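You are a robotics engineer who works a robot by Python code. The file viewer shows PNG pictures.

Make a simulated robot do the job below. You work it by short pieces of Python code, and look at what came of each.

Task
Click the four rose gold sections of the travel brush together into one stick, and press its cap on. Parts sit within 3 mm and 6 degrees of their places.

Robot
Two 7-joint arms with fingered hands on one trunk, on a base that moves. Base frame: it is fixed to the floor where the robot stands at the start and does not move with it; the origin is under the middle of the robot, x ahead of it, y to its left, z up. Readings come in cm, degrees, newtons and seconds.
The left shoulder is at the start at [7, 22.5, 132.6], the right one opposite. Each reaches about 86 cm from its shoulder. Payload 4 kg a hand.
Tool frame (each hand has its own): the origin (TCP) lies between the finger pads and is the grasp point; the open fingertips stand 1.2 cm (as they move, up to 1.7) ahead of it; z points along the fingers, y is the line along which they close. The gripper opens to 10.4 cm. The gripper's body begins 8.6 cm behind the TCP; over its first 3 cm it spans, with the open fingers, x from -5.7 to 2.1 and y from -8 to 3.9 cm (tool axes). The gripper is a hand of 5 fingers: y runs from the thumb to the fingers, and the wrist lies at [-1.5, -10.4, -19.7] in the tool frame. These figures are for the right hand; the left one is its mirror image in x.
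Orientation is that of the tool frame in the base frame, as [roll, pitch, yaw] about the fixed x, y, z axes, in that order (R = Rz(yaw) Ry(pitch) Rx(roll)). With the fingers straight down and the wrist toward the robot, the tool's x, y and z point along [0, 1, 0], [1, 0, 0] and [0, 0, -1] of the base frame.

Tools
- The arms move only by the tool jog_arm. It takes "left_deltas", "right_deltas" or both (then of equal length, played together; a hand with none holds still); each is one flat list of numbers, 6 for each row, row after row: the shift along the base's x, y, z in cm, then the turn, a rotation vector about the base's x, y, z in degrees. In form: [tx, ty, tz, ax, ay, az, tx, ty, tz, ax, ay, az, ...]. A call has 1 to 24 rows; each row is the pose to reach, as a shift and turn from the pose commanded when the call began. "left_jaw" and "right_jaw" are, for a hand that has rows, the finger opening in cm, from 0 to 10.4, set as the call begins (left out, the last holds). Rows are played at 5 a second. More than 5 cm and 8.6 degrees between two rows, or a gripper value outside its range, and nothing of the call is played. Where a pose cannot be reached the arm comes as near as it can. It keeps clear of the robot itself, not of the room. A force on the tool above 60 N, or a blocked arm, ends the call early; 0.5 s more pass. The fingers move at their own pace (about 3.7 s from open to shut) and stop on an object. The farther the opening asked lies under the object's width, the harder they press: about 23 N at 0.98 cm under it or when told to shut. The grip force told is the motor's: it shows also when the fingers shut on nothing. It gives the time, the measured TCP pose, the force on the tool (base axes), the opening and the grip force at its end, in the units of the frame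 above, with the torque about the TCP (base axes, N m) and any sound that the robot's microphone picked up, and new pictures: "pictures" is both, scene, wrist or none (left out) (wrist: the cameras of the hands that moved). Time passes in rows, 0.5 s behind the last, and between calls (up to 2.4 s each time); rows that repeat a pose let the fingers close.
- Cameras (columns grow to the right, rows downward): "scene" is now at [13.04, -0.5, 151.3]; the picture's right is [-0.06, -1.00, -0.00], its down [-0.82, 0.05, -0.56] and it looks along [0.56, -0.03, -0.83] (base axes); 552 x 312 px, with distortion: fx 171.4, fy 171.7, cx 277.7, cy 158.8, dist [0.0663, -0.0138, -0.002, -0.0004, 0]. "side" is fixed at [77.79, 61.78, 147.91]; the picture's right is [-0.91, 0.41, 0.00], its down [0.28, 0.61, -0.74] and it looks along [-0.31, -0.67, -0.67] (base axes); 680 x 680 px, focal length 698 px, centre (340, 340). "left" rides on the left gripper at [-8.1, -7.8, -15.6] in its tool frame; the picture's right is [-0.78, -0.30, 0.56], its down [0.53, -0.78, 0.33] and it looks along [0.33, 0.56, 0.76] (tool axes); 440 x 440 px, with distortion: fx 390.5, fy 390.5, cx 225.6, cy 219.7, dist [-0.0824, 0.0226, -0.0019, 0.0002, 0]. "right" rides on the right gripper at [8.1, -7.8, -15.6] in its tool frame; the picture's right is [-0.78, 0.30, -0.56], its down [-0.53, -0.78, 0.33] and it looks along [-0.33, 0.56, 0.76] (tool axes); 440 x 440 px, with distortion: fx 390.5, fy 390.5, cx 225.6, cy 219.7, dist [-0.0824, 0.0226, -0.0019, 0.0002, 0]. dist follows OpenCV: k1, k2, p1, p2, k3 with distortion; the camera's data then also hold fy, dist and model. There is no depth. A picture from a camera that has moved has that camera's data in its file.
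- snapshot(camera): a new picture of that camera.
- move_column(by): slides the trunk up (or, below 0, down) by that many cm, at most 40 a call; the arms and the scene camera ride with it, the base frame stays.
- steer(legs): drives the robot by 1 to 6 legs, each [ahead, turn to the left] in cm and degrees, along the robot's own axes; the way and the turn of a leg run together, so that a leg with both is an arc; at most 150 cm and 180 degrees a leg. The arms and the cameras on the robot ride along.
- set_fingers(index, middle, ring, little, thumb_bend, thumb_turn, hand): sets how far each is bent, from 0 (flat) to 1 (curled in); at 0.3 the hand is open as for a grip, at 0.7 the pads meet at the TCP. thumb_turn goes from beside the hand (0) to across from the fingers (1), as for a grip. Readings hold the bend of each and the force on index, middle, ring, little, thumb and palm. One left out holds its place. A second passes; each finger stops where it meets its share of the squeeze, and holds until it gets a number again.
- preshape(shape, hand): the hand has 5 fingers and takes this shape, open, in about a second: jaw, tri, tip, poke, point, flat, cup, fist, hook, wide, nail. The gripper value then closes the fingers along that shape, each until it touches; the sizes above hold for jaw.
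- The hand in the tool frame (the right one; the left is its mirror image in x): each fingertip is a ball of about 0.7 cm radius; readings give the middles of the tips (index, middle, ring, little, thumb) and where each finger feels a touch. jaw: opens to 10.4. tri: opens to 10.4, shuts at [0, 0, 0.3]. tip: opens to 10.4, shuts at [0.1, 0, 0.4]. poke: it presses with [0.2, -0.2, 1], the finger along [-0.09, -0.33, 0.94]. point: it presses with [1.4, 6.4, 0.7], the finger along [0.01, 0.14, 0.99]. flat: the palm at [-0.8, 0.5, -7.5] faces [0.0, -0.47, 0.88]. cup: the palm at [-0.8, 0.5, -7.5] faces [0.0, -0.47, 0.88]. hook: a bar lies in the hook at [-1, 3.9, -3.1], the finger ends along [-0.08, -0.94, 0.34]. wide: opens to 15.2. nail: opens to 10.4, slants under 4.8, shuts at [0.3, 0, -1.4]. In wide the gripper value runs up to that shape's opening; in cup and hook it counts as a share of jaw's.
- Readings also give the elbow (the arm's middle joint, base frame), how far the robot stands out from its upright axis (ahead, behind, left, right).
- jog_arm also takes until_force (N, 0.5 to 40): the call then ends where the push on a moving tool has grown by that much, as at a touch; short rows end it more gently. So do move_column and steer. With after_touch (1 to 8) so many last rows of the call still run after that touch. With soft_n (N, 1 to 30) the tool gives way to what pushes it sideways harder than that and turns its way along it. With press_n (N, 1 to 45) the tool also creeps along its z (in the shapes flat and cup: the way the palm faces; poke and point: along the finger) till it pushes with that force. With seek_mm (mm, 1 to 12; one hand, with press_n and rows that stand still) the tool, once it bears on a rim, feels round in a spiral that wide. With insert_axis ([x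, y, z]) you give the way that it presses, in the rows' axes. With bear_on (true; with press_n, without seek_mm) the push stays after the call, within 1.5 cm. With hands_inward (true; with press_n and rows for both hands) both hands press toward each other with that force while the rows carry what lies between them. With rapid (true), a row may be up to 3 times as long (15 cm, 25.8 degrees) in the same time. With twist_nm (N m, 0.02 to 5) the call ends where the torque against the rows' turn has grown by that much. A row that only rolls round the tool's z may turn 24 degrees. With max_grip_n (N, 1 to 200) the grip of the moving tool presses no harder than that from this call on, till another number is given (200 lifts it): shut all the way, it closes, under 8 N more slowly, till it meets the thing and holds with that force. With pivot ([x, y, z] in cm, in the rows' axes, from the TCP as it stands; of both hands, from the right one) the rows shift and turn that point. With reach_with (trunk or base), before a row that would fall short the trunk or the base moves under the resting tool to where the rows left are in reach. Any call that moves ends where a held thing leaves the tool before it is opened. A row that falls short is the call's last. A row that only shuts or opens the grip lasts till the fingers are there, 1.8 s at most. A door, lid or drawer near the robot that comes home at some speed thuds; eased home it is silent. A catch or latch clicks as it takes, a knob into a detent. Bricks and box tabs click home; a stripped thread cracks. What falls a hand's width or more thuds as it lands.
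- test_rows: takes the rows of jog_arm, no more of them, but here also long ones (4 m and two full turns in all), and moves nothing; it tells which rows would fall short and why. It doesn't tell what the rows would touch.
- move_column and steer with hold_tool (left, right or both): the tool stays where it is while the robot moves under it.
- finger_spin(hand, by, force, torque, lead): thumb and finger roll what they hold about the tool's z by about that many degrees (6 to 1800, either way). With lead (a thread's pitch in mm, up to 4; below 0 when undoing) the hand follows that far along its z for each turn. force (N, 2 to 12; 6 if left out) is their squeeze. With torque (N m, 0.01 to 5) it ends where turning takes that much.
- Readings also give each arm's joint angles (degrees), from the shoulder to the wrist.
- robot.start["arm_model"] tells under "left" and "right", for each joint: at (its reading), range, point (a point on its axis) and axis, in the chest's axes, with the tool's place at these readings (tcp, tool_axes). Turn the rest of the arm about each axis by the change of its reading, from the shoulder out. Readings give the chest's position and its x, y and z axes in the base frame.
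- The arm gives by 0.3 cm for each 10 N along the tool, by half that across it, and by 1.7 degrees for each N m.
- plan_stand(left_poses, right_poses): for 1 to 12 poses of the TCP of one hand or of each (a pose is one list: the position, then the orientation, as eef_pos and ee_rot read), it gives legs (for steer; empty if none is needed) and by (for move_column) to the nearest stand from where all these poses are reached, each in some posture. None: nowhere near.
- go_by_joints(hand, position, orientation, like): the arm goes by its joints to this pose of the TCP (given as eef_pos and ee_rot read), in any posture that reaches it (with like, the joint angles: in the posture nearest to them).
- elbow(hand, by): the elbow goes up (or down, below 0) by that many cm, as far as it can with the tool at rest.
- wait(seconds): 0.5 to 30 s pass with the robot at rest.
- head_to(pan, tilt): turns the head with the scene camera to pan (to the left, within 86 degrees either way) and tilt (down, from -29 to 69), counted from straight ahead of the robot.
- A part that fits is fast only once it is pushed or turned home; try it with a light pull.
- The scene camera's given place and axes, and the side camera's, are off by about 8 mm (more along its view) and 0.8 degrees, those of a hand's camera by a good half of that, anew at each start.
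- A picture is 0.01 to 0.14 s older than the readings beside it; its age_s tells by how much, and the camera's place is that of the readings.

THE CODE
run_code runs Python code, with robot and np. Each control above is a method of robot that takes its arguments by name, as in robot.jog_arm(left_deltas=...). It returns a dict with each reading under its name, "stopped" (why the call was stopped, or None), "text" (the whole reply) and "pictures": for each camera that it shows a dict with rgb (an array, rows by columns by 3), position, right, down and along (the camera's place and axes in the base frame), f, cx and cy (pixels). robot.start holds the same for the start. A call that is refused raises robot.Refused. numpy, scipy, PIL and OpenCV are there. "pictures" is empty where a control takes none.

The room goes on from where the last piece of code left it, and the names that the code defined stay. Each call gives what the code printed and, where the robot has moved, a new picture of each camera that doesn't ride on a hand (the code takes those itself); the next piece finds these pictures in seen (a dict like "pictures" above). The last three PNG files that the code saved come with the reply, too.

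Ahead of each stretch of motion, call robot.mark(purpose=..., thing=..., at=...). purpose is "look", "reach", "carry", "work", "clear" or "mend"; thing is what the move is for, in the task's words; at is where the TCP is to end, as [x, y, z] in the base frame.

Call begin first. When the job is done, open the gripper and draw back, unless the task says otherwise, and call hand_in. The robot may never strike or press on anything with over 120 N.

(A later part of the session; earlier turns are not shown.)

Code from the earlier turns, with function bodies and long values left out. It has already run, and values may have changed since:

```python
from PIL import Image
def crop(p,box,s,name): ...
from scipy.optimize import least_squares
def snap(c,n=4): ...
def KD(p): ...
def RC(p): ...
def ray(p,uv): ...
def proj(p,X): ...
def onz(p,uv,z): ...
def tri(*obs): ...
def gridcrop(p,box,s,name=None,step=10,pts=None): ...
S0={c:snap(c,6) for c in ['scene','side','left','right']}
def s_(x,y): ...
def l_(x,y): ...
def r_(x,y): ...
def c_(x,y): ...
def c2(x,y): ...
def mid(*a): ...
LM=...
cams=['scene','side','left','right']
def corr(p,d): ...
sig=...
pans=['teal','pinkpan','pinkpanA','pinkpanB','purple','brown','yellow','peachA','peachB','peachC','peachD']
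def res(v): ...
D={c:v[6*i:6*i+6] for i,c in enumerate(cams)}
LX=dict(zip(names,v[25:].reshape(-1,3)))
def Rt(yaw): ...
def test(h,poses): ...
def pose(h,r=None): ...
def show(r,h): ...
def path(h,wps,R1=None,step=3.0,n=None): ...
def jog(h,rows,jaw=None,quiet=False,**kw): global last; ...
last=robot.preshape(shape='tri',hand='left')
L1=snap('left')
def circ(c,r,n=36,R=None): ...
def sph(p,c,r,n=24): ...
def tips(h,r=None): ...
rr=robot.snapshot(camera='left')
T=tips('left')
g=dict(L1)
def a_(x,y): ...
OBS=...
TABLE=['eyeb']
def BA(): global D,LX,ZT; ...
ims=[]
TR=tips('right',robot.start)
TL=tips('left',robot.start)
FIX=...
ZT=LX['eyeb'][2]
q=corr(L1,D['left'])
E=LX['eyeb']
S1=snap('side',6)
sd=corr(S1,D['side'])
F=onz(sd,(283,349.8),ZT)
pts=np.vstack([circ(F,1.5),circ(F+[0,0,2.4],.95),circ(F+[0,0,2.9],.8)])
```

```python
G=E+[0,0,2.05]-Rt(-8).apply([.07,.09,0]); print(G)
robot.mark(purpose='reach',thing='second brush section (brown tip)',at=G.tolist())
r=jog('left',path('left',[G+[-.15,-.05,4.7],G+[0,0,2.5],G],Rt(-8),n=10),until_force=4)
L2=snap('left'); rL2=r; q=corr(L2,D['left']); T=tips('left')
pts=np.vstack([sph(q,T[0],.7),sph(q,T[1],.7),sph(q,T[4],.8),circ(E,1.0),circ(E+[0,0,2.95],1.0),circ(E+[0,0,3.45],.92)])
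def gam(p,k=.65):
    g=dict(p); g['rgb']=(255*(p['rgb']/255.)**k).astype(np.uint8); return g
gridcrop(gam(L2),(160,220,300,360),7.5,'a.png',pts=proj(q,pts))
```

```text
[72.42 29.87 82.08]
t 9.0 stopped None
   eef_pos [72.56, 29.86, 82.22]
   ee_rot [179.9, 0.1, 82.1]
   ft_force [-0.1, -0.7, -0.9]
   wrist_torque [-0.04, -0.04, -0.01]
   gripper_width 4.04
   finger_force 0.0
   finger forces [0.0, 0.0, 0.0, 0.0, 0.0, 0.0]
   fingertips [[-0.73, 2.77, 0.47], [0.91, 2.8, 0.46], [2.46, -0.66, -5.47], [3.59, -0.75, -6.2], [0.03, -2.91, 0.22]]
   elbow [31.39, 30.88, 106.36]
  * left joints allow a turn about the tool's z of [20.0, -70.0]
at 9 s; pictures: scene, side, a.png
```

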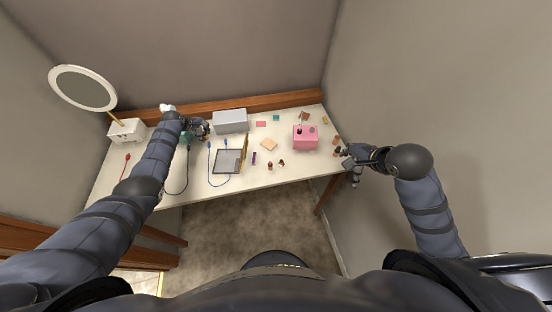

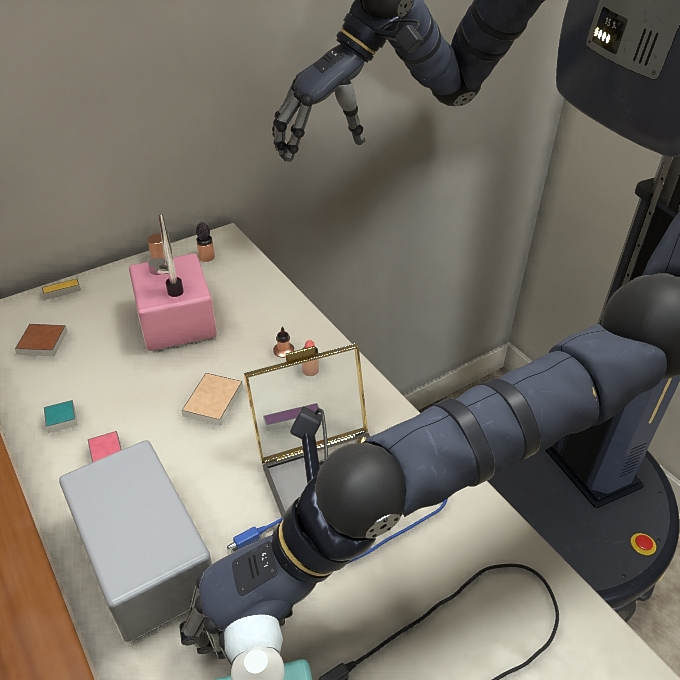

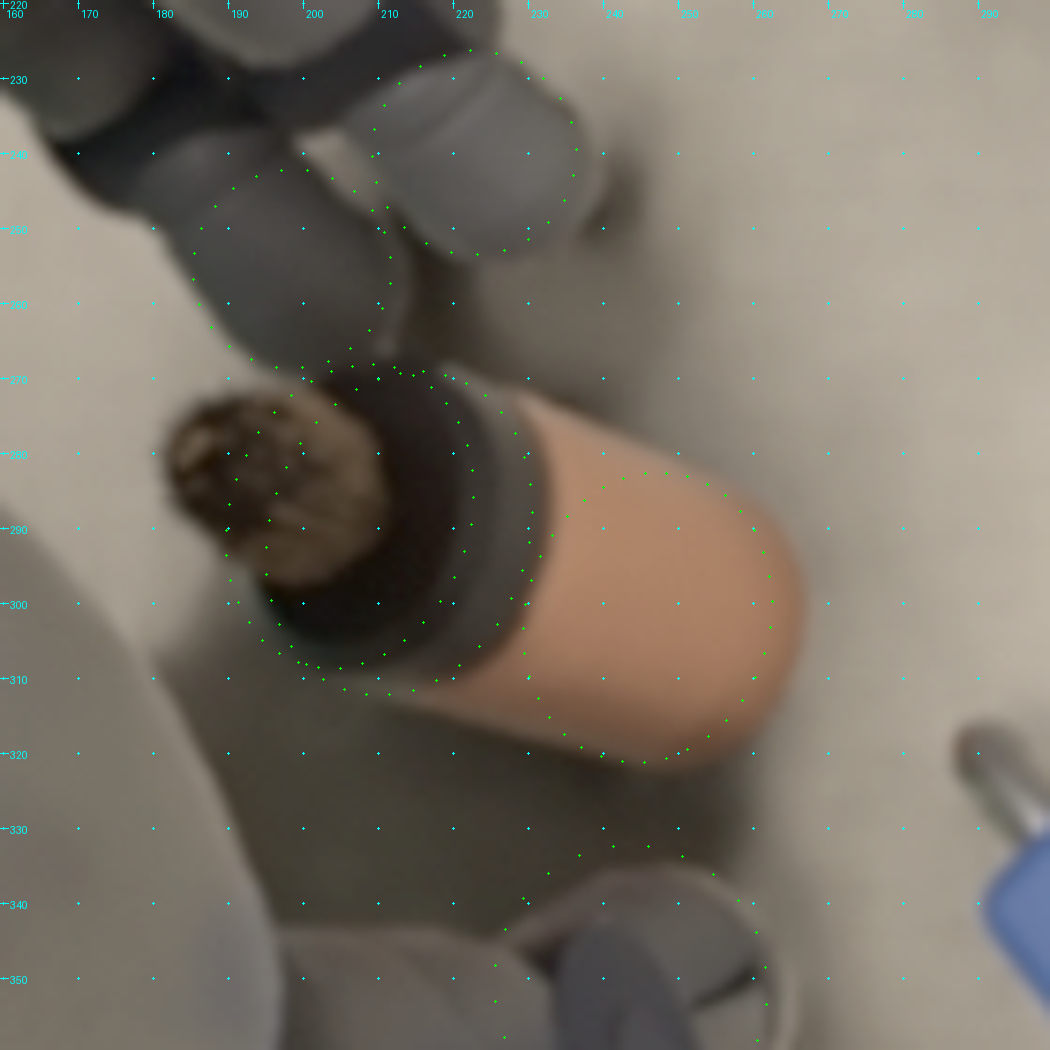

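```python
r=jog('left',[[-.1,-.02,-.1,0,0,0]]*5,jaw=0,max_grip_n=16)
print([k for k in r['text'].split('\n') if k.startswith('left')])
L3=snap('left'); rL3=r; q=corr(L3,D['left']); T=tips('left')
pts=np.vstack([sph(q,T[0],.7),sph(q,T[1],.7),sph(q,T[4],.8),circ(E,1.0),circ(E+[0,0,2.95],1.0),circ(E+[0,0,3.45],.92)])
gridcrop(gam(L3),(160,220,300,360),7.5,'a.png',pts=proj(q,pts))
```

```text
t 10.5 stopped None
   eef_pos [72.53, 29.84, 82.1]
   ee_rot [179.8, 0.1, 82.1]
   ft_force [-0.1, -0.5, 0.2]
   wrist_torque [-0.03, 0.02, 0.01]
   gripper_width 1.03
   finger_force 11.4
   finger forces [2.3, 1.7, 0.1, 0.0, 3.7, 0.1]
   fingertips [[-0.93, 1.05, 0.44], [0.92, 1.0, 0.42], [2.46, -0.66, -5.47], [3.59, -0.75, -6.2], [0.08, -1.79, 0.27]]
   elbow [31.67, 30.84, 106.07]
  * left_mean force [0.1, 0.17, 0.03]
  * left_touch [[-0.6, 0.48, 0.38], [0.61, 0.54, 0.4], None, None, [0.09, -1.22, 0.25]]
  * right_mean force [0.26, 0.29, -0.28]
  * left joints allow a turn about the tool's z of [20.0, -70.0]
['left_eef_pos: [72.53, 29.84, 82.1]', 'left_ee_rot: [179.8, 0.1, 82.1]', 'left_ft_force: [-0.1, -0.5, 0.2]', 'left_mean force: [0.1, 0.17, 0.03]', 'left_wrist_torque: [-0.03, 0.02, 0.01]', 'left_gripper_width: 1.03', 'left_finger_force: 11.4', 'left_shape: tri', 'left_bend: [0.67, 0.67, 0.95, 0.96, 0.63, 1.0]', 'left_finger forces: [2.3, 1.7, 0.1, 0.0, 3.7, 0.1]', 'left_fingertips: [[-0.93, 1.05, 0.44], [0.92, 1.0, 0.42], [2.46, -0.66, -5.47], [3.59, -0.75, -6.2], [0.08, -1.79, 0.27]]', 'left_touch: [[-0.6, 0.48, 0.38], [0.61, 0.54, 0.4], -, -, [0.09, -1.22, 0.25]]', 'left_joint angles: [46.5, 15.4, -14.9, 40.5, 29.8, -49.0, -13.7]', 'left_elbow: [31.67, 30.84, 106.07]', "left joints allow a turn about the tool's z of: [20.0, -70.0]"]
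at 10 s; pictures: scene, side, a.png
```

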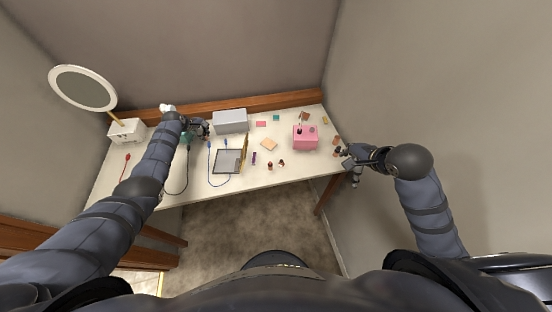

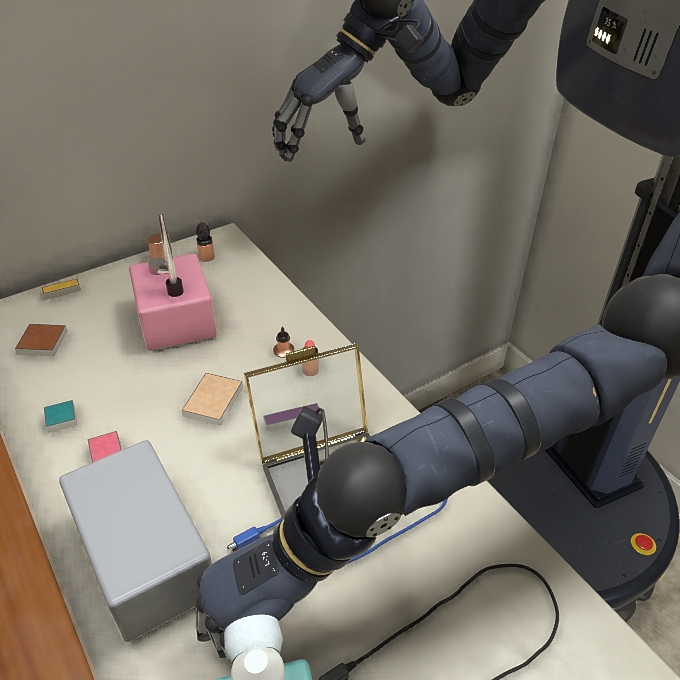

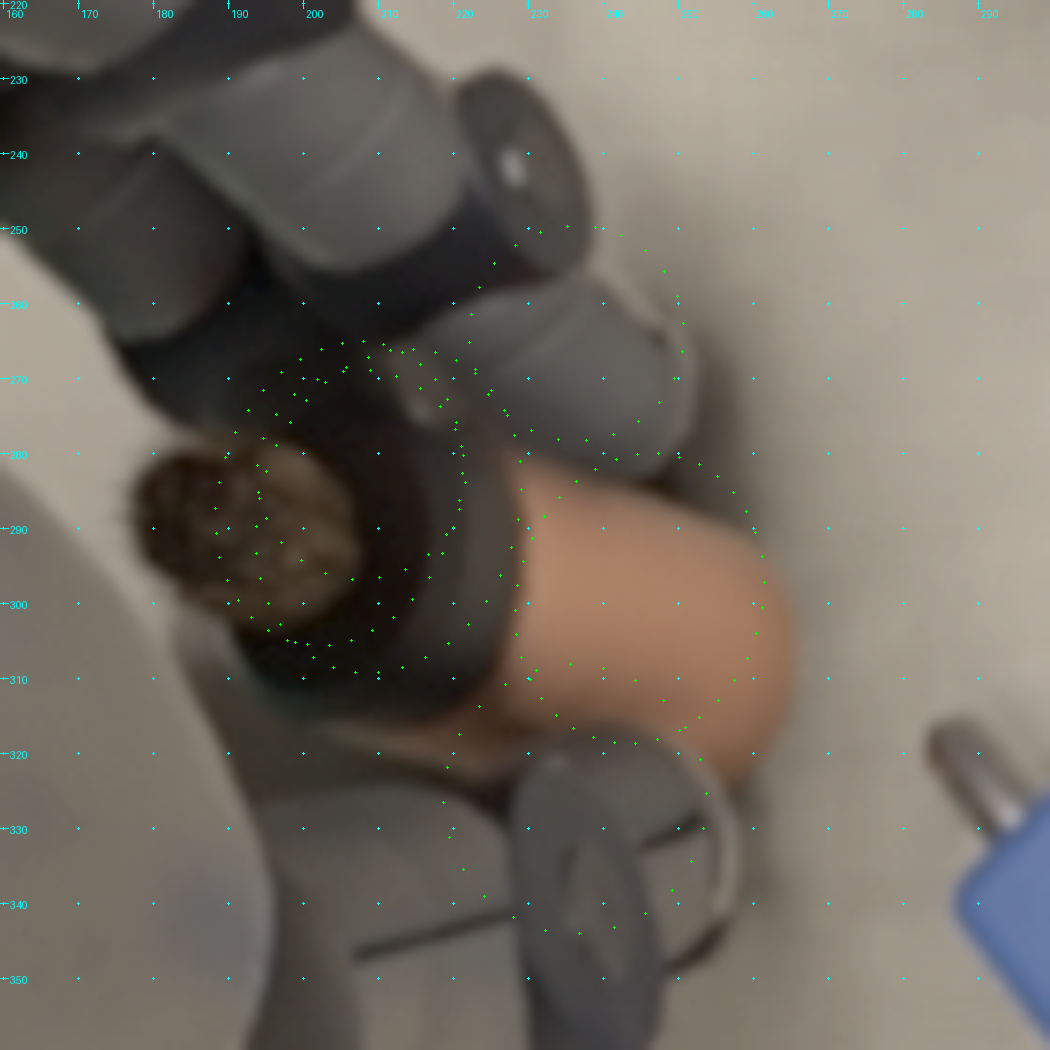

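```python
H=F+[0,0,8.0]-Rt(-15).apply([0,-.35,0])
robot.mark(purpose='carry',thing='second brush section (brown tip)',at=(H-[0,0,3.4]).tolist())
p,R=pose('left')
r=jog('left',path('left',[p+[-.2,0,2.5],(68.5,27.5,92),(62,16,98),(57,4,98),(55.2,-5,94),H],Rt(-15),n=22))
L4=snap('left'); rL4=r; S4=snap('side',6); C4=snap('scene',6); q=corr(L4,D['left']); T=tips('left'); sd=corr(S4,D['side'])
p,R=pose('left')
base=np.vstack([circ(F,1.5),circ(F+[0,0,2.4],.97),circ(F+[0,0,2.9],.8)])
held=np.vstack([circ(p+R.apply([0,-.35,2.1]),1,R=R),circ(p+R.apply([0,-.35,-.85]),1,R=R)])
gridcrop(gam(L4),(160,230,340,370),6,'a.png',pts=proj(q,np.vstack([base,held])))
gridcrop(gam(S4),(245,280,335,385),9,'b.png',pts=proj(sd,np.vstack([base,held])))
```

```text
t 15.3 stopped None
   eef_pos [54.8, -6.68, 88.09]
   ee_rot [-179.9, 0.0, 75.1]
   ft_force [0.4, 0.5, 0.0]
   wrist_torque [0.02, 0.02, 0.0]
   gripper_width 0.83
   finger_force 16.6
   finger forces [10.4, 8.7, 0.1, 0.0, 16.3, 0.1]
   fingertips [[-0.76, 0.87, 0.36], [0.92, 1.0, 0.42], [2.48, -0.4, -6.59], [3.73, -0.54, -7.02], [0.1, -1.64, 0.33]]
   elbow [28.37, 22.75, 101.48]
  * left_touch [[-0.65, 0.66, 0.39], [0.72, 0.66, 0.42], None, None, [0.08, -1.0, 0.35]]
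  * left joints allow a turn about the tool's z of [120.0, -40.0]
at 15 s; pictures: scene, side, a.png, b.png
```

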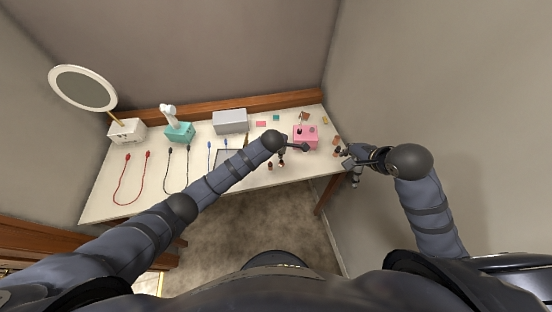

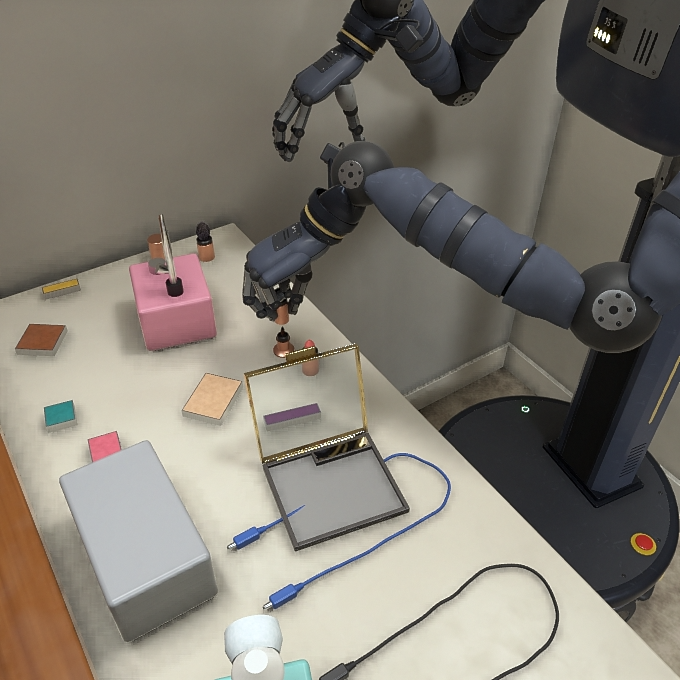

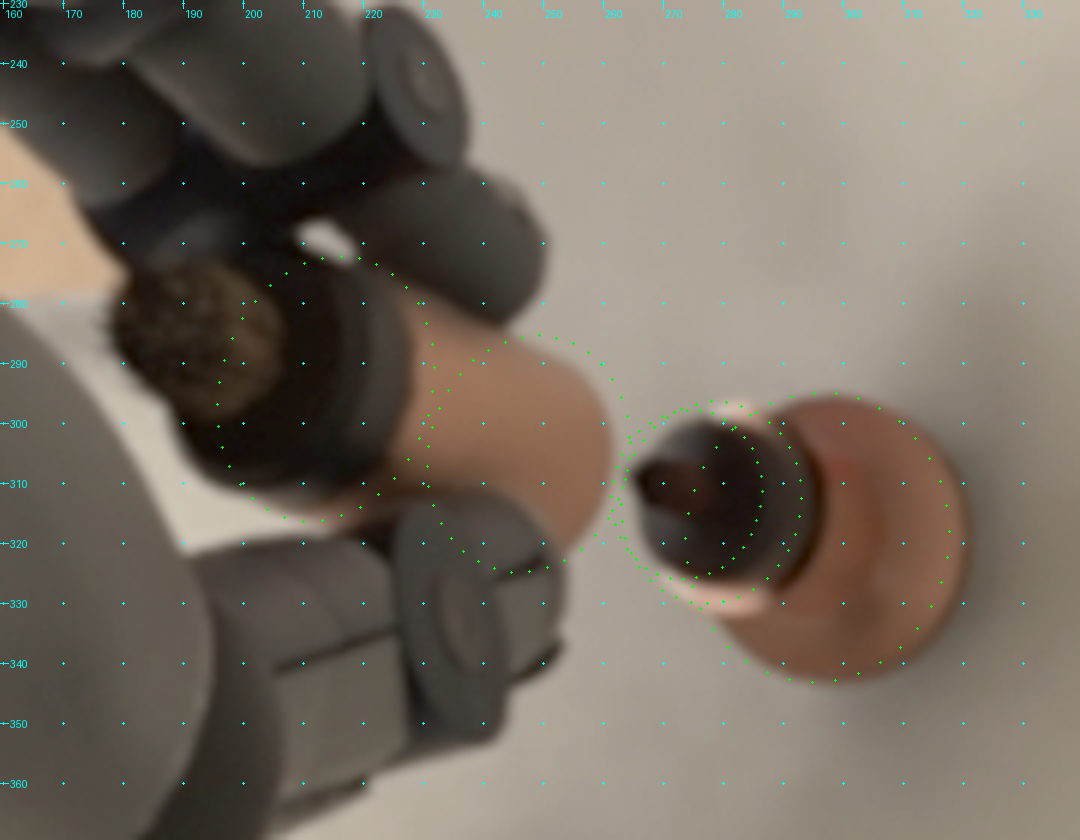

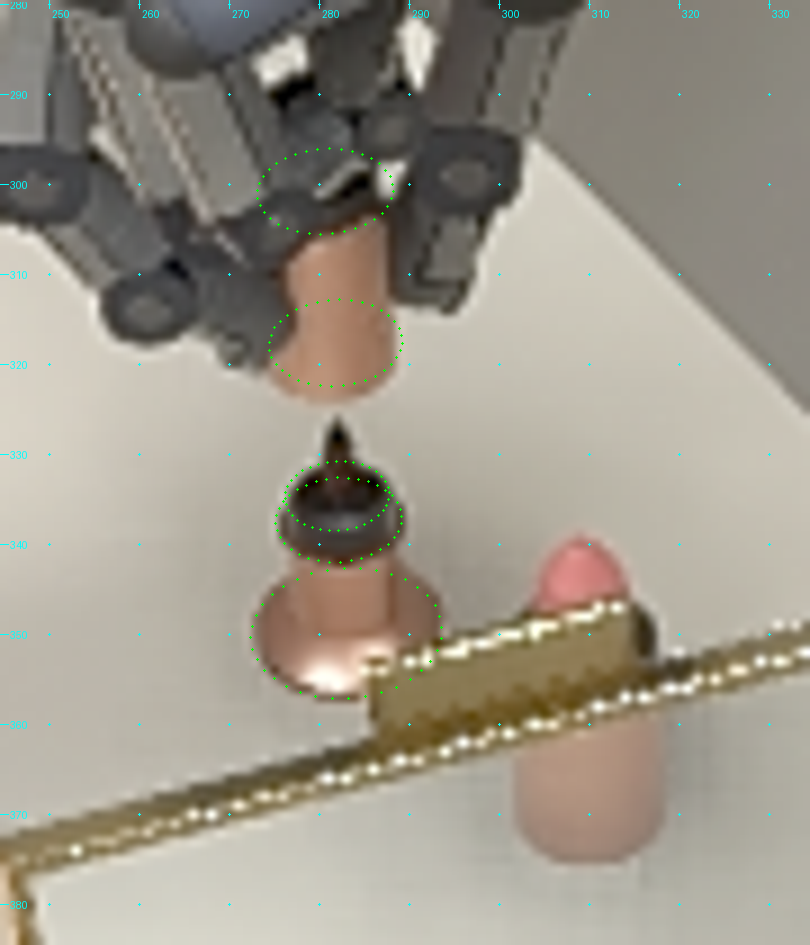

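```python
from scipy.ndimage import map_coordinates, gaussian_filter
def frame(p,c,ax):
    ax=ax/np.linalg.norm(ax); t=p['position']-c; t=t-ax*(t@ax); t/=np.linalg.norm(t); return ax,t,np.cross(ax,t)
def curve(p,c,ax,sp):
    # sp: ('arc',h,r,a0,a1) angle 0 faces the camera ; ('side',r,h0,h1,sign)
    ax,t,s=frame(p,c,ax)
    if sp[0]=='arc':
        a=np.radians(np.linspace(sp[3],sp[4],max(3,int(abs(sp[4]-sp[3])/10))))
        X=c+ax*sp[1]+sp[2]*(np.outer(np.cos(a),t)+np.outer(np.sin(a),s))
    else:
        v=p['position']-c; dd=np.linalg.norm(v-ax*(v@ax)); k=sp[1]/dd
        X=c+np.outer(np.linspace(sp[2],sp[3],8),ax)+sp[1]*(k*t+sp[4]*np.sqrt(1-k*k)*s)
    U=proj(p,X); Tn=np.gradient(U,axis=0); Tn/=np.linalg.norm(Tn,axis=1)[:,None]
    return U,np.c_[-Tn[:,1],Tn[:,0]]
def edges(p,U,N,w):
    im=p['rgb'].astype(float); s=np.arange(-w,w+.01,.1); out=[]
    for u,n in zip(U,N):
        Pp=u+np.outer(s+.6,n);Pm=u+np.outer(s-.6,n)
        x0,y0=max(0,int(u[0])-12),max(0,int(u[1])-12); sub=im[y0:y0+25,x0:x0+25]
        g=sum((map_coordinates(sub[...,k],[Pp[:,1]-y0,Pp[:,0]-x0],order=3)-map_coordinates(sub[...,k],[Pm[:,1]-y0,Pm[:,0]-x0],order=3))**2 for k in range(3))
        out.append(u+s[np.argmax(g)]*n)
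    return np.array(out)
def fit(model,v0,prior,ws=(3,2,1.5)):
    # model(v)-> list of (picture,c,ax,spec)
    v=np.array(v0,float); v0=v.copy()
    for w in ws:
        Es=[edges(m[0],*curve(*m),w) for m in model(v)]
        def res(v):
            r=[]
            for m,e in zip(model(v),Es):
                U,N=curve(*m); r+=list(((U-e)*N).sum(1)/.4)
            return np.r_[r,(v-v0)/prior]
        s=least_squares(res,v,loss='soft_l1'); v=s.x
    sdv=np.sqrt(np.diag(np.linalg.inv(s.jac.T@s.jac)))
    print('fit',v,'sd',sdv,'rms px',round(.4*np.sqrt(np.mean(s.fun**2)),2)); return v
def mpts(ms,p): return np.vstack([curve(*m)[0] for m in ms if m[0] is p])
UP=np.array([0,0,1.])
def AX(a,b): return np.array([np.tan(np.radians(a)),np.tan(np.radians(b)),1.])
q2=corr(L2,D['left'])
m2=lambda v:[(q2,np.r_[v[:2],ZT],UP,s) for s in [('arc',0,v[2],-80,80),('side',v[2],.1,2.4,1),('side',v[2],.1,2.4,-1),('arc',v[3],v[2],-50,60)]]
v2=fit(m2,[72.42,29.82,1,2.95],[1,1,.2,.5])
q4=corr(L4,D['left']); s4=corr(S4,D['side'])
mb=lambda v:[(q4,v[:3],UP,s) for s in [('arc',0.05,v[3],-120,115),('arc',v[4],v[5],-70,70),('arc',v[6],v[7],-160,-95),('arc',v[6],v[7],95,150)]]+[(s4,v[:3],UP,s) for s in [('arc',0.05,v[3],-100,10),('arc',.05,v[3],80,110),('arc',v[4],v[5],-90,90),('arc',v[6],v[7],-155,-100),('arc',v[6],v[7],100,155)]]
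vb=fit(mb,[54.5,-6.75,79.95,1.5,2.35,.95,2.85,.8],[1,1,1,.2,.5,.2,.5,.2])
p,R=pose('left')
mh=lambda v:[(q4,v[:3],AX(*v[3:5]),s) for s in [('arc',0,v2[2],-45,80),('side',v2[2],.05,.35,1),('side',v2[2],.7,2.4,1),('arc',v2[3],v2[2],-60,60)]]+[(s4,v[:3],AX(*v[3:5]),s) for s in [('arc',0,v2[2],-55,90)]]
vh=fit(mh,np.r_[p+R.apply([.18,-.25,2.1]),0,0],[1,1,1,5,5])
gridcrop(gam(L4),(160,230,340,370),6,'a.png',pts=mpts(mb(vb)+mh(vh),q4))
gridcrop(gam(S4),(255,295,315,365),14,'b.png',pts=mpts(mb(vb)+mh(vh),s4))
gridcrop(gam(L2),(160,240,290,340),7,'c.png',pts=mpts(m2(v2),q2))
print('held bottom in tool',R.inv().apply(vh[:3]-p)); print(L4['position'],p+R.apply([-8.1,-7.8,-15.6]))
```

```text
fit [72.33 29.73  1.    3.11] sd [0.01 0.01 0.01 0.02] rms px 0.39
fit [54.48 -6.7  79.97  1.5   2.3   1.02  2.82  0.76] sd [0.01 0.01 0.03 0.01 0.05 0.02 0.05 0.02] rms px 0.37
fit [54.58 -6.35 85.84  0.38 -2.25] sd [0.01 0.01 0.02 0.23 0.23] rms px 0.39
held bottom in tool [ 0.26 -0.3   2.25]
[ 45.17 -12.47 103.58] [ 45.21 -12.51 103.7 ]
at 15 s; pictures: a.png, b.png, c.png
```

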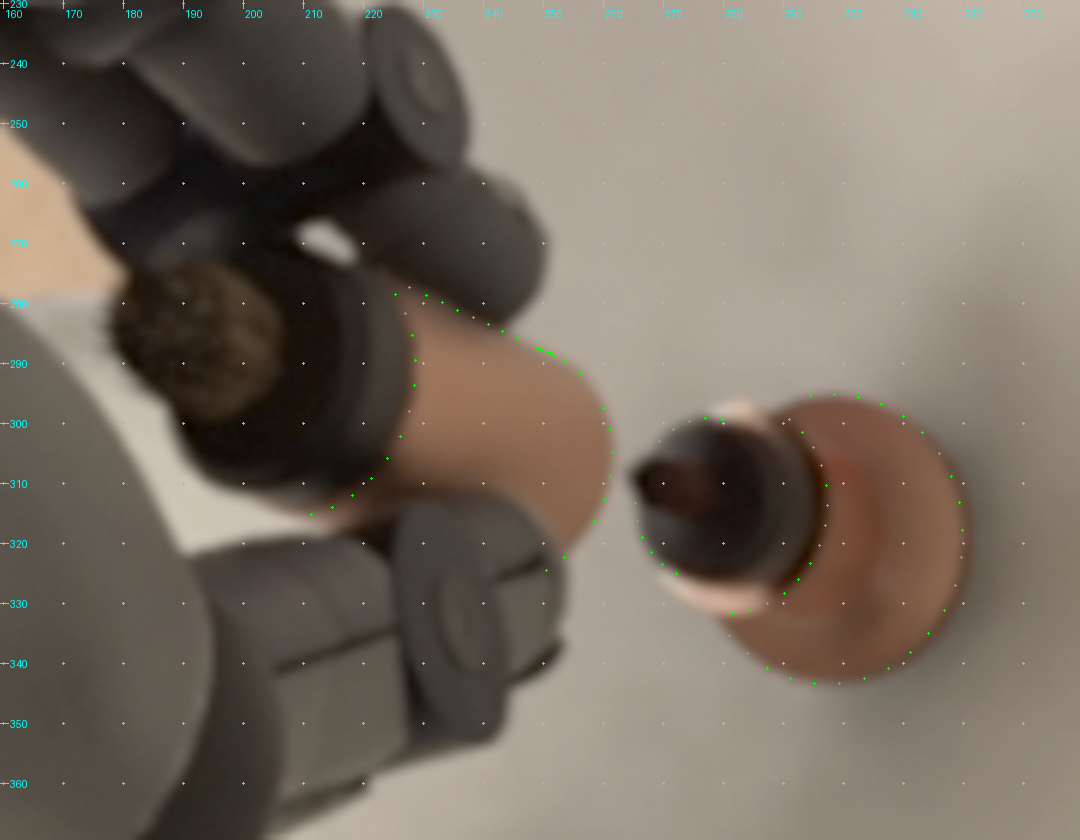

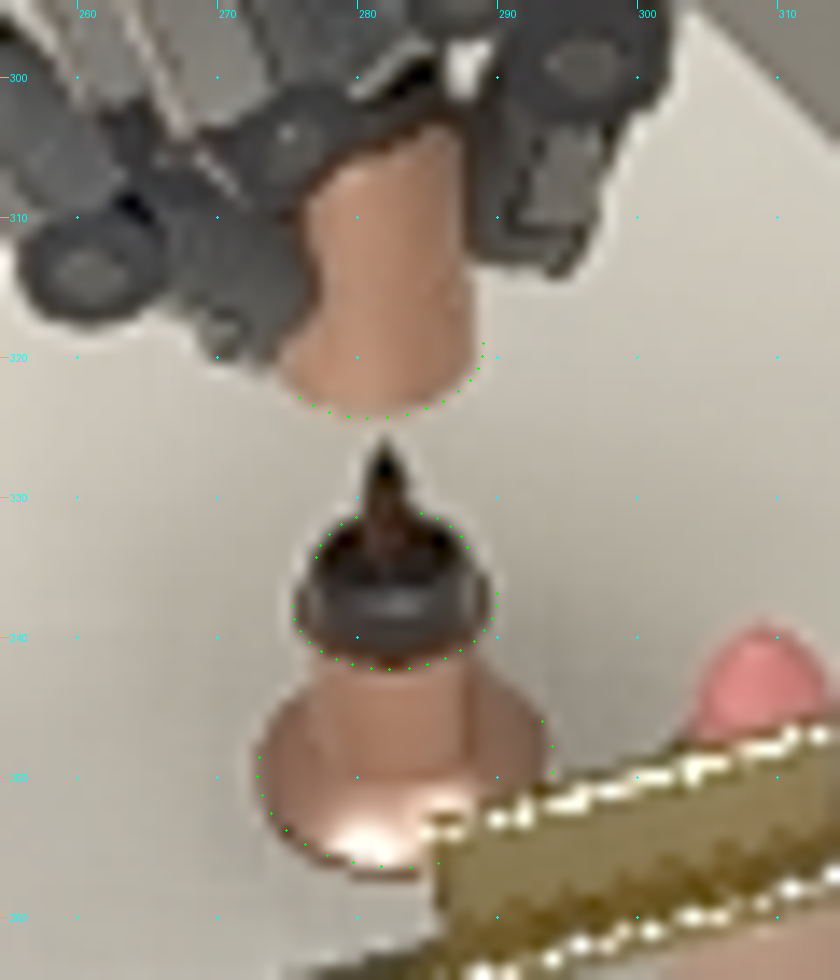

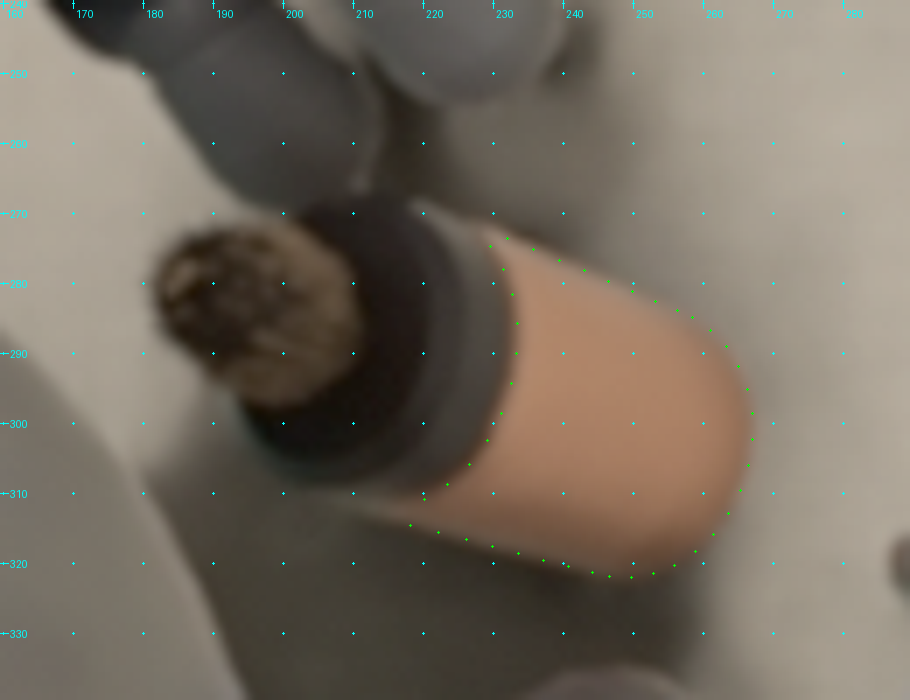

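```python
p,R=pose('left'); piv=vh[:3]-p
d=np.r_[vb[:2]-vh[:2],83.35-vh[2]]; rv=np.array([-1.6,-.3,0])
rows=[np.r_[d[:2]*a,d[2]*b,rv*a] for a,b in [(.6,.2),(1,.5),(1,.8),(1,1)]]
r=jog('left',rows,pivot=piv.tolist(),until_force=3)
L5=snap('left'); S5=snap('side',6); q5=corr(L5,D['left']); s5=corr(S5,D['side'])
p5,R5=pose('left')
mh5=lambda v:[(q5,v[:3],AX(*v[3:5]),s) for s in [('arc',0,1,-45,80),('side',1,.7,2.4,1),('arc',v2[3],1,-60,60)]]+[(s5,v[:3],AX(*v[3:5]),s) for s in [('arc',0,1,-55,90)]]
vh5=fit(mh5,np.r_[p5+R5.apply(R.inv().apply(piv)),0,0],[1,1,1,5,5],ws=(2,1.5,1.5))
mb5=lambda v:[(q5,v[:3],UP,s) for s in [('arc',0.05,1.5,-100,100),('arc',2.3,1.02,-50,50)]]+[(s5,v[:3],UP,s) for s in [('arc',0.05,1.5,-100,10),('arc',.05,1.5,80,110),('arc',2.3,1.02,-60,60)]]
vb5=fit(mb5,vb[:3],[1,1,1],ws=(2,1.5,1.5))
gridcrop(gam(L5),(160,240,330,370),6,'a.png',pts=mpts(mb5(vb5)+mh5(vh5),q5))
gridcrop(gam(S5),(255,305,315,365),14,'b.png',pts=mpts(mb5(vb5)+mh5(vh5),s5))
```

```text
t 16.7 stopped None
   eef_pos [54.54, -6.86, 85.49]
   ee_rot [179.5, 1.2, 75.0]
   ft_force [0.7, -0.8, 0.3]
   wrist_torque [0.0, -0.01, 0.02]
   gripper_width 0.71
   finger_force 15.7
   finger forces [8.8, 9.5, 0.0, 0.0, 15.0, 0.0]
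   fingertips [[-1.0, 0.71, 0.39], [0.93, 1.06, 0.5], [2.48, -0.4, -6.59], [3.73, -0.54, -7.02], [0.15, -1.56, 0.3]]
   elbow [27.48, 22.99, 100.41]
  * left_touch [[-0.61, 0.51, 0.4], [0.69, 0.73, 0.38], None, None, [0.16, -0.98, 0.32]]
  * left joints allow a turn about the tool's z of [120.0, -40.0]
fit [54.63 -6.74 83.33 -5.73  4.56] sd [0.02 0.01 0.02 0.65 0.45] rms px 0.84
fit [54.53 -6.7  80.02] sd [0.01 0.01 0.02] rms px 0.41
at 17 s; pictures: scene, side, a.png, b.png
```

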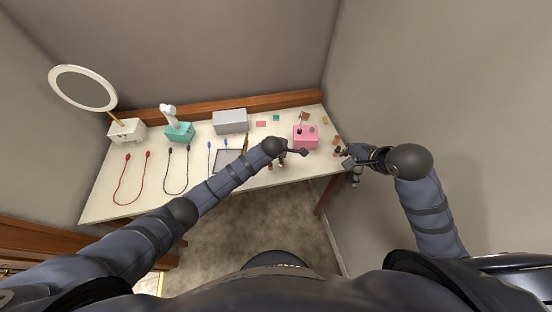

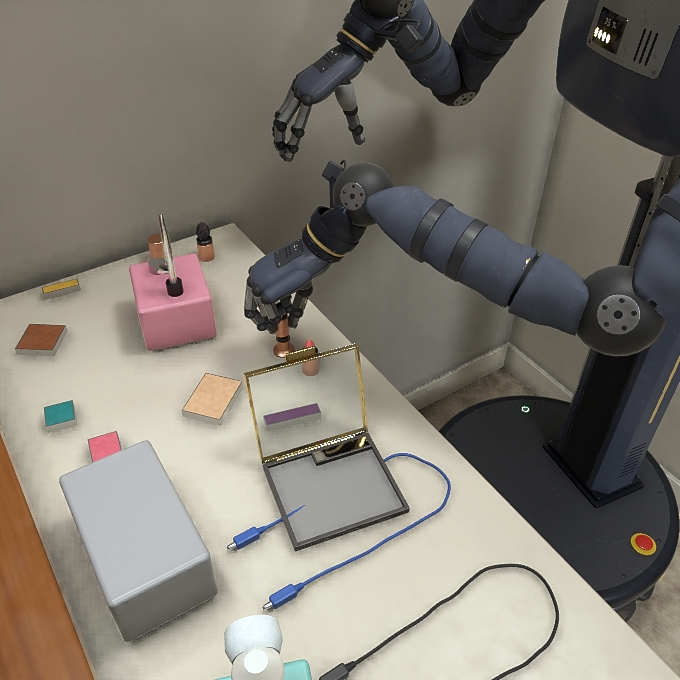

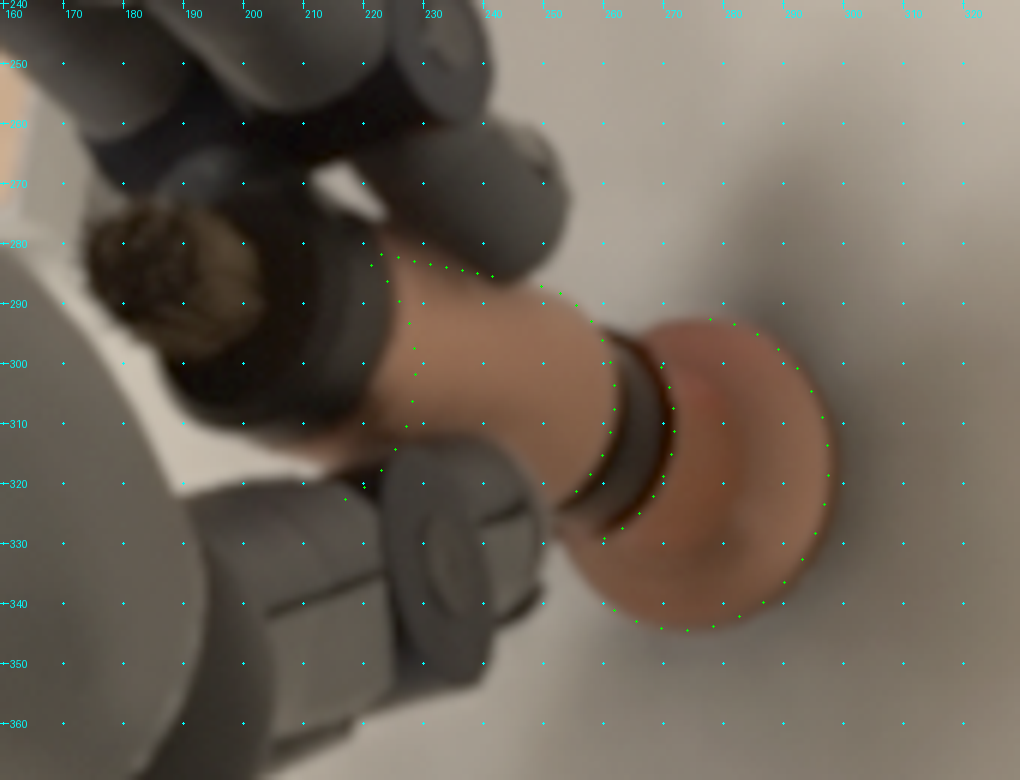

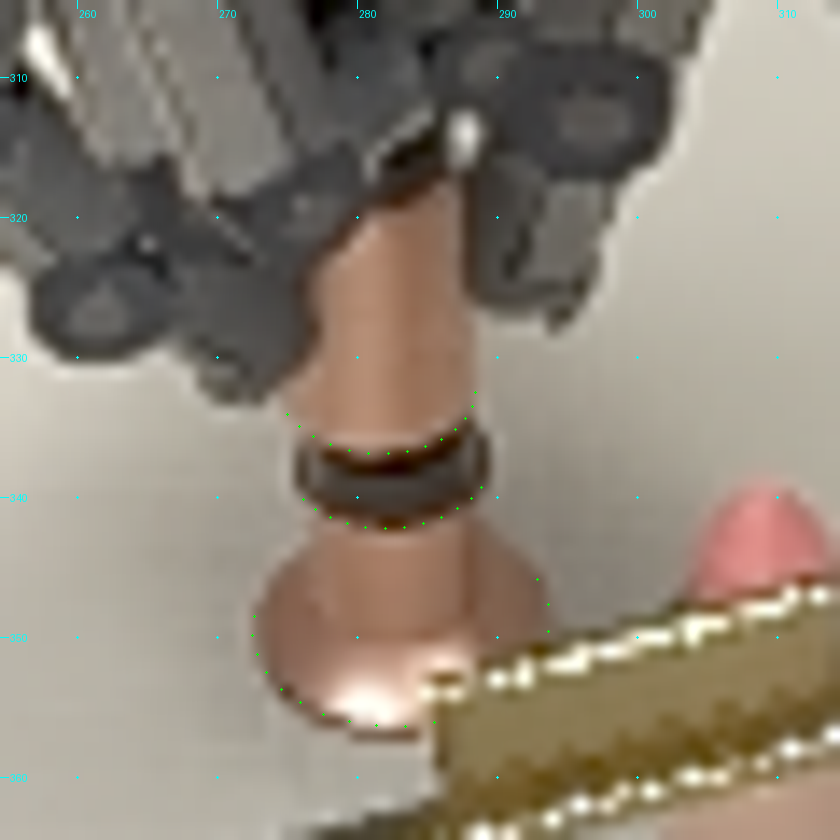

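```python
L5=snap('left'); S5=snap('side',6); q5=corr(L5,D['left']); s5=corr(S5,D['side'])
mh5=lambda v:[(q5,v[:3],AX(*v[3:5]),s) for s in [('arc',0,1,-45,80),('arc',v2[3],1,-50,50)]]+[(s5,v[:3],AX(*v[3:5]),s) for s in [('arc',0,1,-55,90)]]
vh5=fit(mh5,[54.6,-6.74,83.33,2,3],[1,1,1,5,5],ws=(3,2,1.5))
vb5=fit(mb5,vb[:3],[1,1,1],ws=(2,1.5,1.5))
gridcrop(gam(L5),(160,240,330,370),6,'a.png',pts=mpts(mb5(vb5)+mh5(vh5),q5))
C5=snap('scene',8); gridcrop(C5,(260,140,300,182),22,'b.png')
```

```text
fit [54.57 -6.76 83.31  3.    2.5 ] sd [0.02 0.01 0.02 0.27 0.34] rms px 0.35
fit [54.53 -6.7  80.02] sd [0.01 0.01 0.02] rms px 0.42
at 17 s; pictures: a.png, b.png
```

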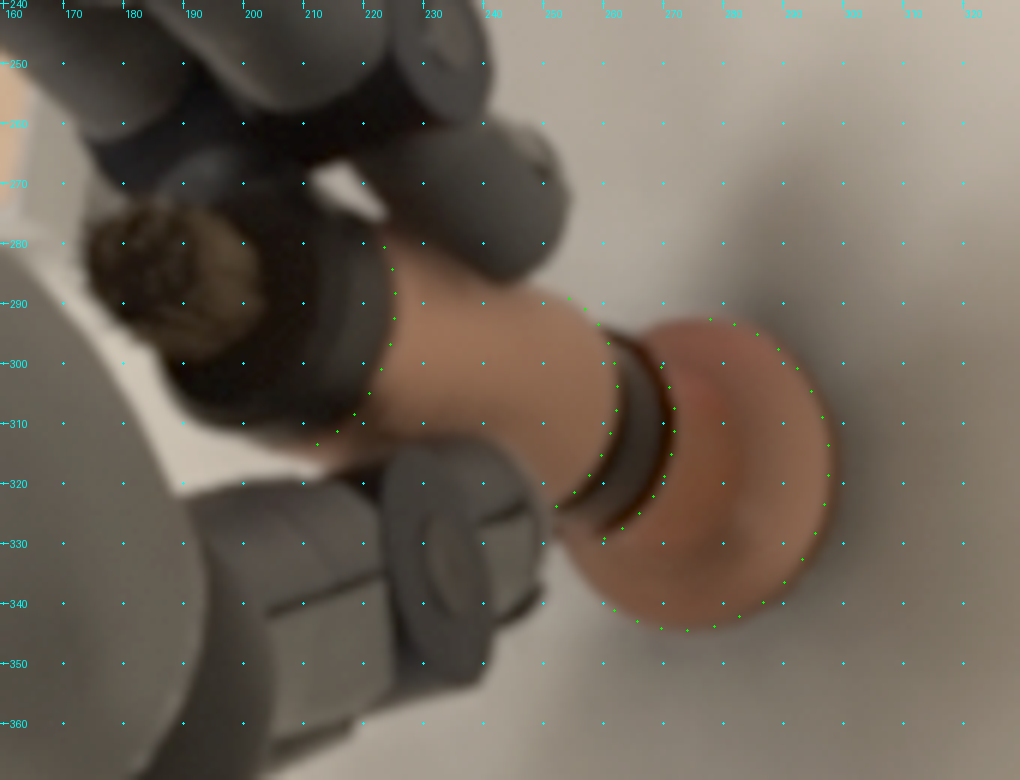

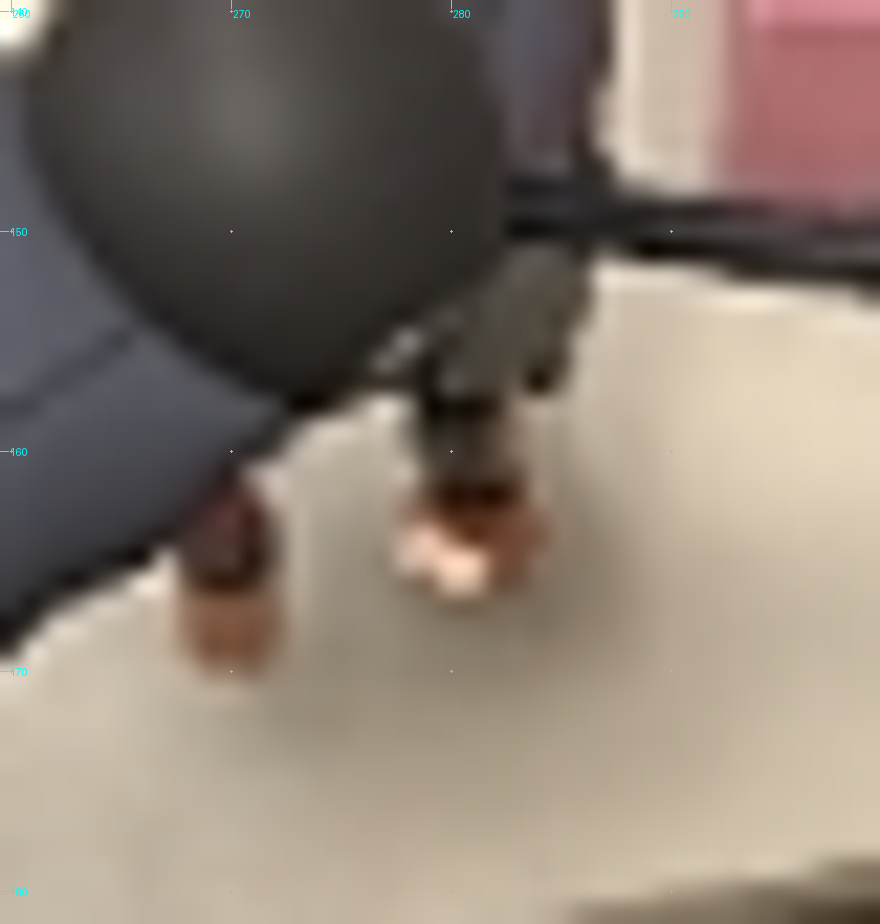

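```python
p,R=pose('left'); piv=vh5[:3]-p
robot.mark(purpose='work',thing='click second section onto the foot section',at=(p+[-.1,0,-1.0]).tolist())
rv=np.array([2.2,-2.4,0]); d=vb5[:2]-vh5[:2]
rows=[np.r_[d*a,-z,rv*a] for a,z in [(.6,.1),(1,.25),(1,.4),(1,.55),(1,.7),(1,.85),(1,1.0),(1,1.15),(1,1.3),(1,1.45)]]
r=jog('left',rows,pivot=piv.tolist(),until_force=10)
print([k for k in r['text'].split('\n') if not k.startswith('right')])
L6=snap('left'); S6=snap('side',6)
gridcrop(gam(L6),(160,240,330,370),6,'a.png'); gridcrop(gam(S6),(255,305,315,365),14,'b.png')
```

```text
t 18.9 stopped None
   eef_pos [54.59, -7.0, 84.39]
   ee_rot [177.4, -1.5, 75.0]
   ft_force [-0.2, 0.4, 5.2]
   wrist_torque [0.02, 0.04, -0.02]
   gripper_width 0.78
   finger_force 16.2
   finger forces [11.0, 9.6, 0.0, 0.1, 16.4, 0.1]
   fingertips [[-0.92, 0.66, 0.43], [1.05, 1.09, 0.44], [2.48, -0.4, -6.59], [3.73, -0.54, -7.02], [0.12, -1.65, 0.32]]
   elbow [26.81, 22.86, 100.18]
  * left_touch [[-0.48, 0.45, 0.43], [0.79, 0.68, 0.32], None, None, [0.1, -1.06, 0.31]]
  * left joints allow a turn about the tool's z of [120.0, -40.0]
  * heard snap
['time: 18.9', 'left_eef_pos: [54.59, -7.0, 84.39]', 'left_ee_rot: [177.4, -1.5, 75.0]', 'left_ft_force: [-0.2, 0.4, 5.2]', 'left_wrist_torque: [0.02, 0.04, -0.02]', 'left_gripper_width: 0.78', 'left_finger_force: 16.2', 'left_shape: tri', 'left_bend: [0.7, 0.67, 1.0, 1.0, 0.64, 1.0]', 'left_finger forces: [11.0, 9.6, 0.0, 0.1, 16.4, 0.1]', 'left_fingertips: [[-0.92, 0.66, 0.43], [1.05, 1.09, 0.44], [2.48, -0.4, -6.59], [3.73, -0.54, -7.02], [0.12, -1.65, 0.32]]', 'left_touch: [[-0.48, 0.45, 0.43], [0.79, 0.68, 0.32], -, -, [0.1, -1.06, 0.31]]', 'left_joint angles: [35.2, 3.4, -58.9, 83.4, 3.1, -71.5, 45.5]', 'left_elbow: [26.81, 22.86, 100.18]', "left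 joints allow a turn about the tool's z of: [120.0, -40.0]", 'trunk travel left (down, up): [-76.1, 17.9]', 'robot x, y, heading: [-0.12, -0.14, -0.2]', 'stands out: [59.7, 27.0, 30.8, 48.1]', 'chest position: [-0.09, 0.0, 126.81]', 'chest axes: [[1.0, 0.0, 0.0005], [0.0, 1.0, 0.0], [-0.0005, 0.0, 1.0]]', 'head pan, tilt: [-3.4, 55.7]', 'heard: snap']
at 19 s; pictures: scene, side, a.png, b.png
```

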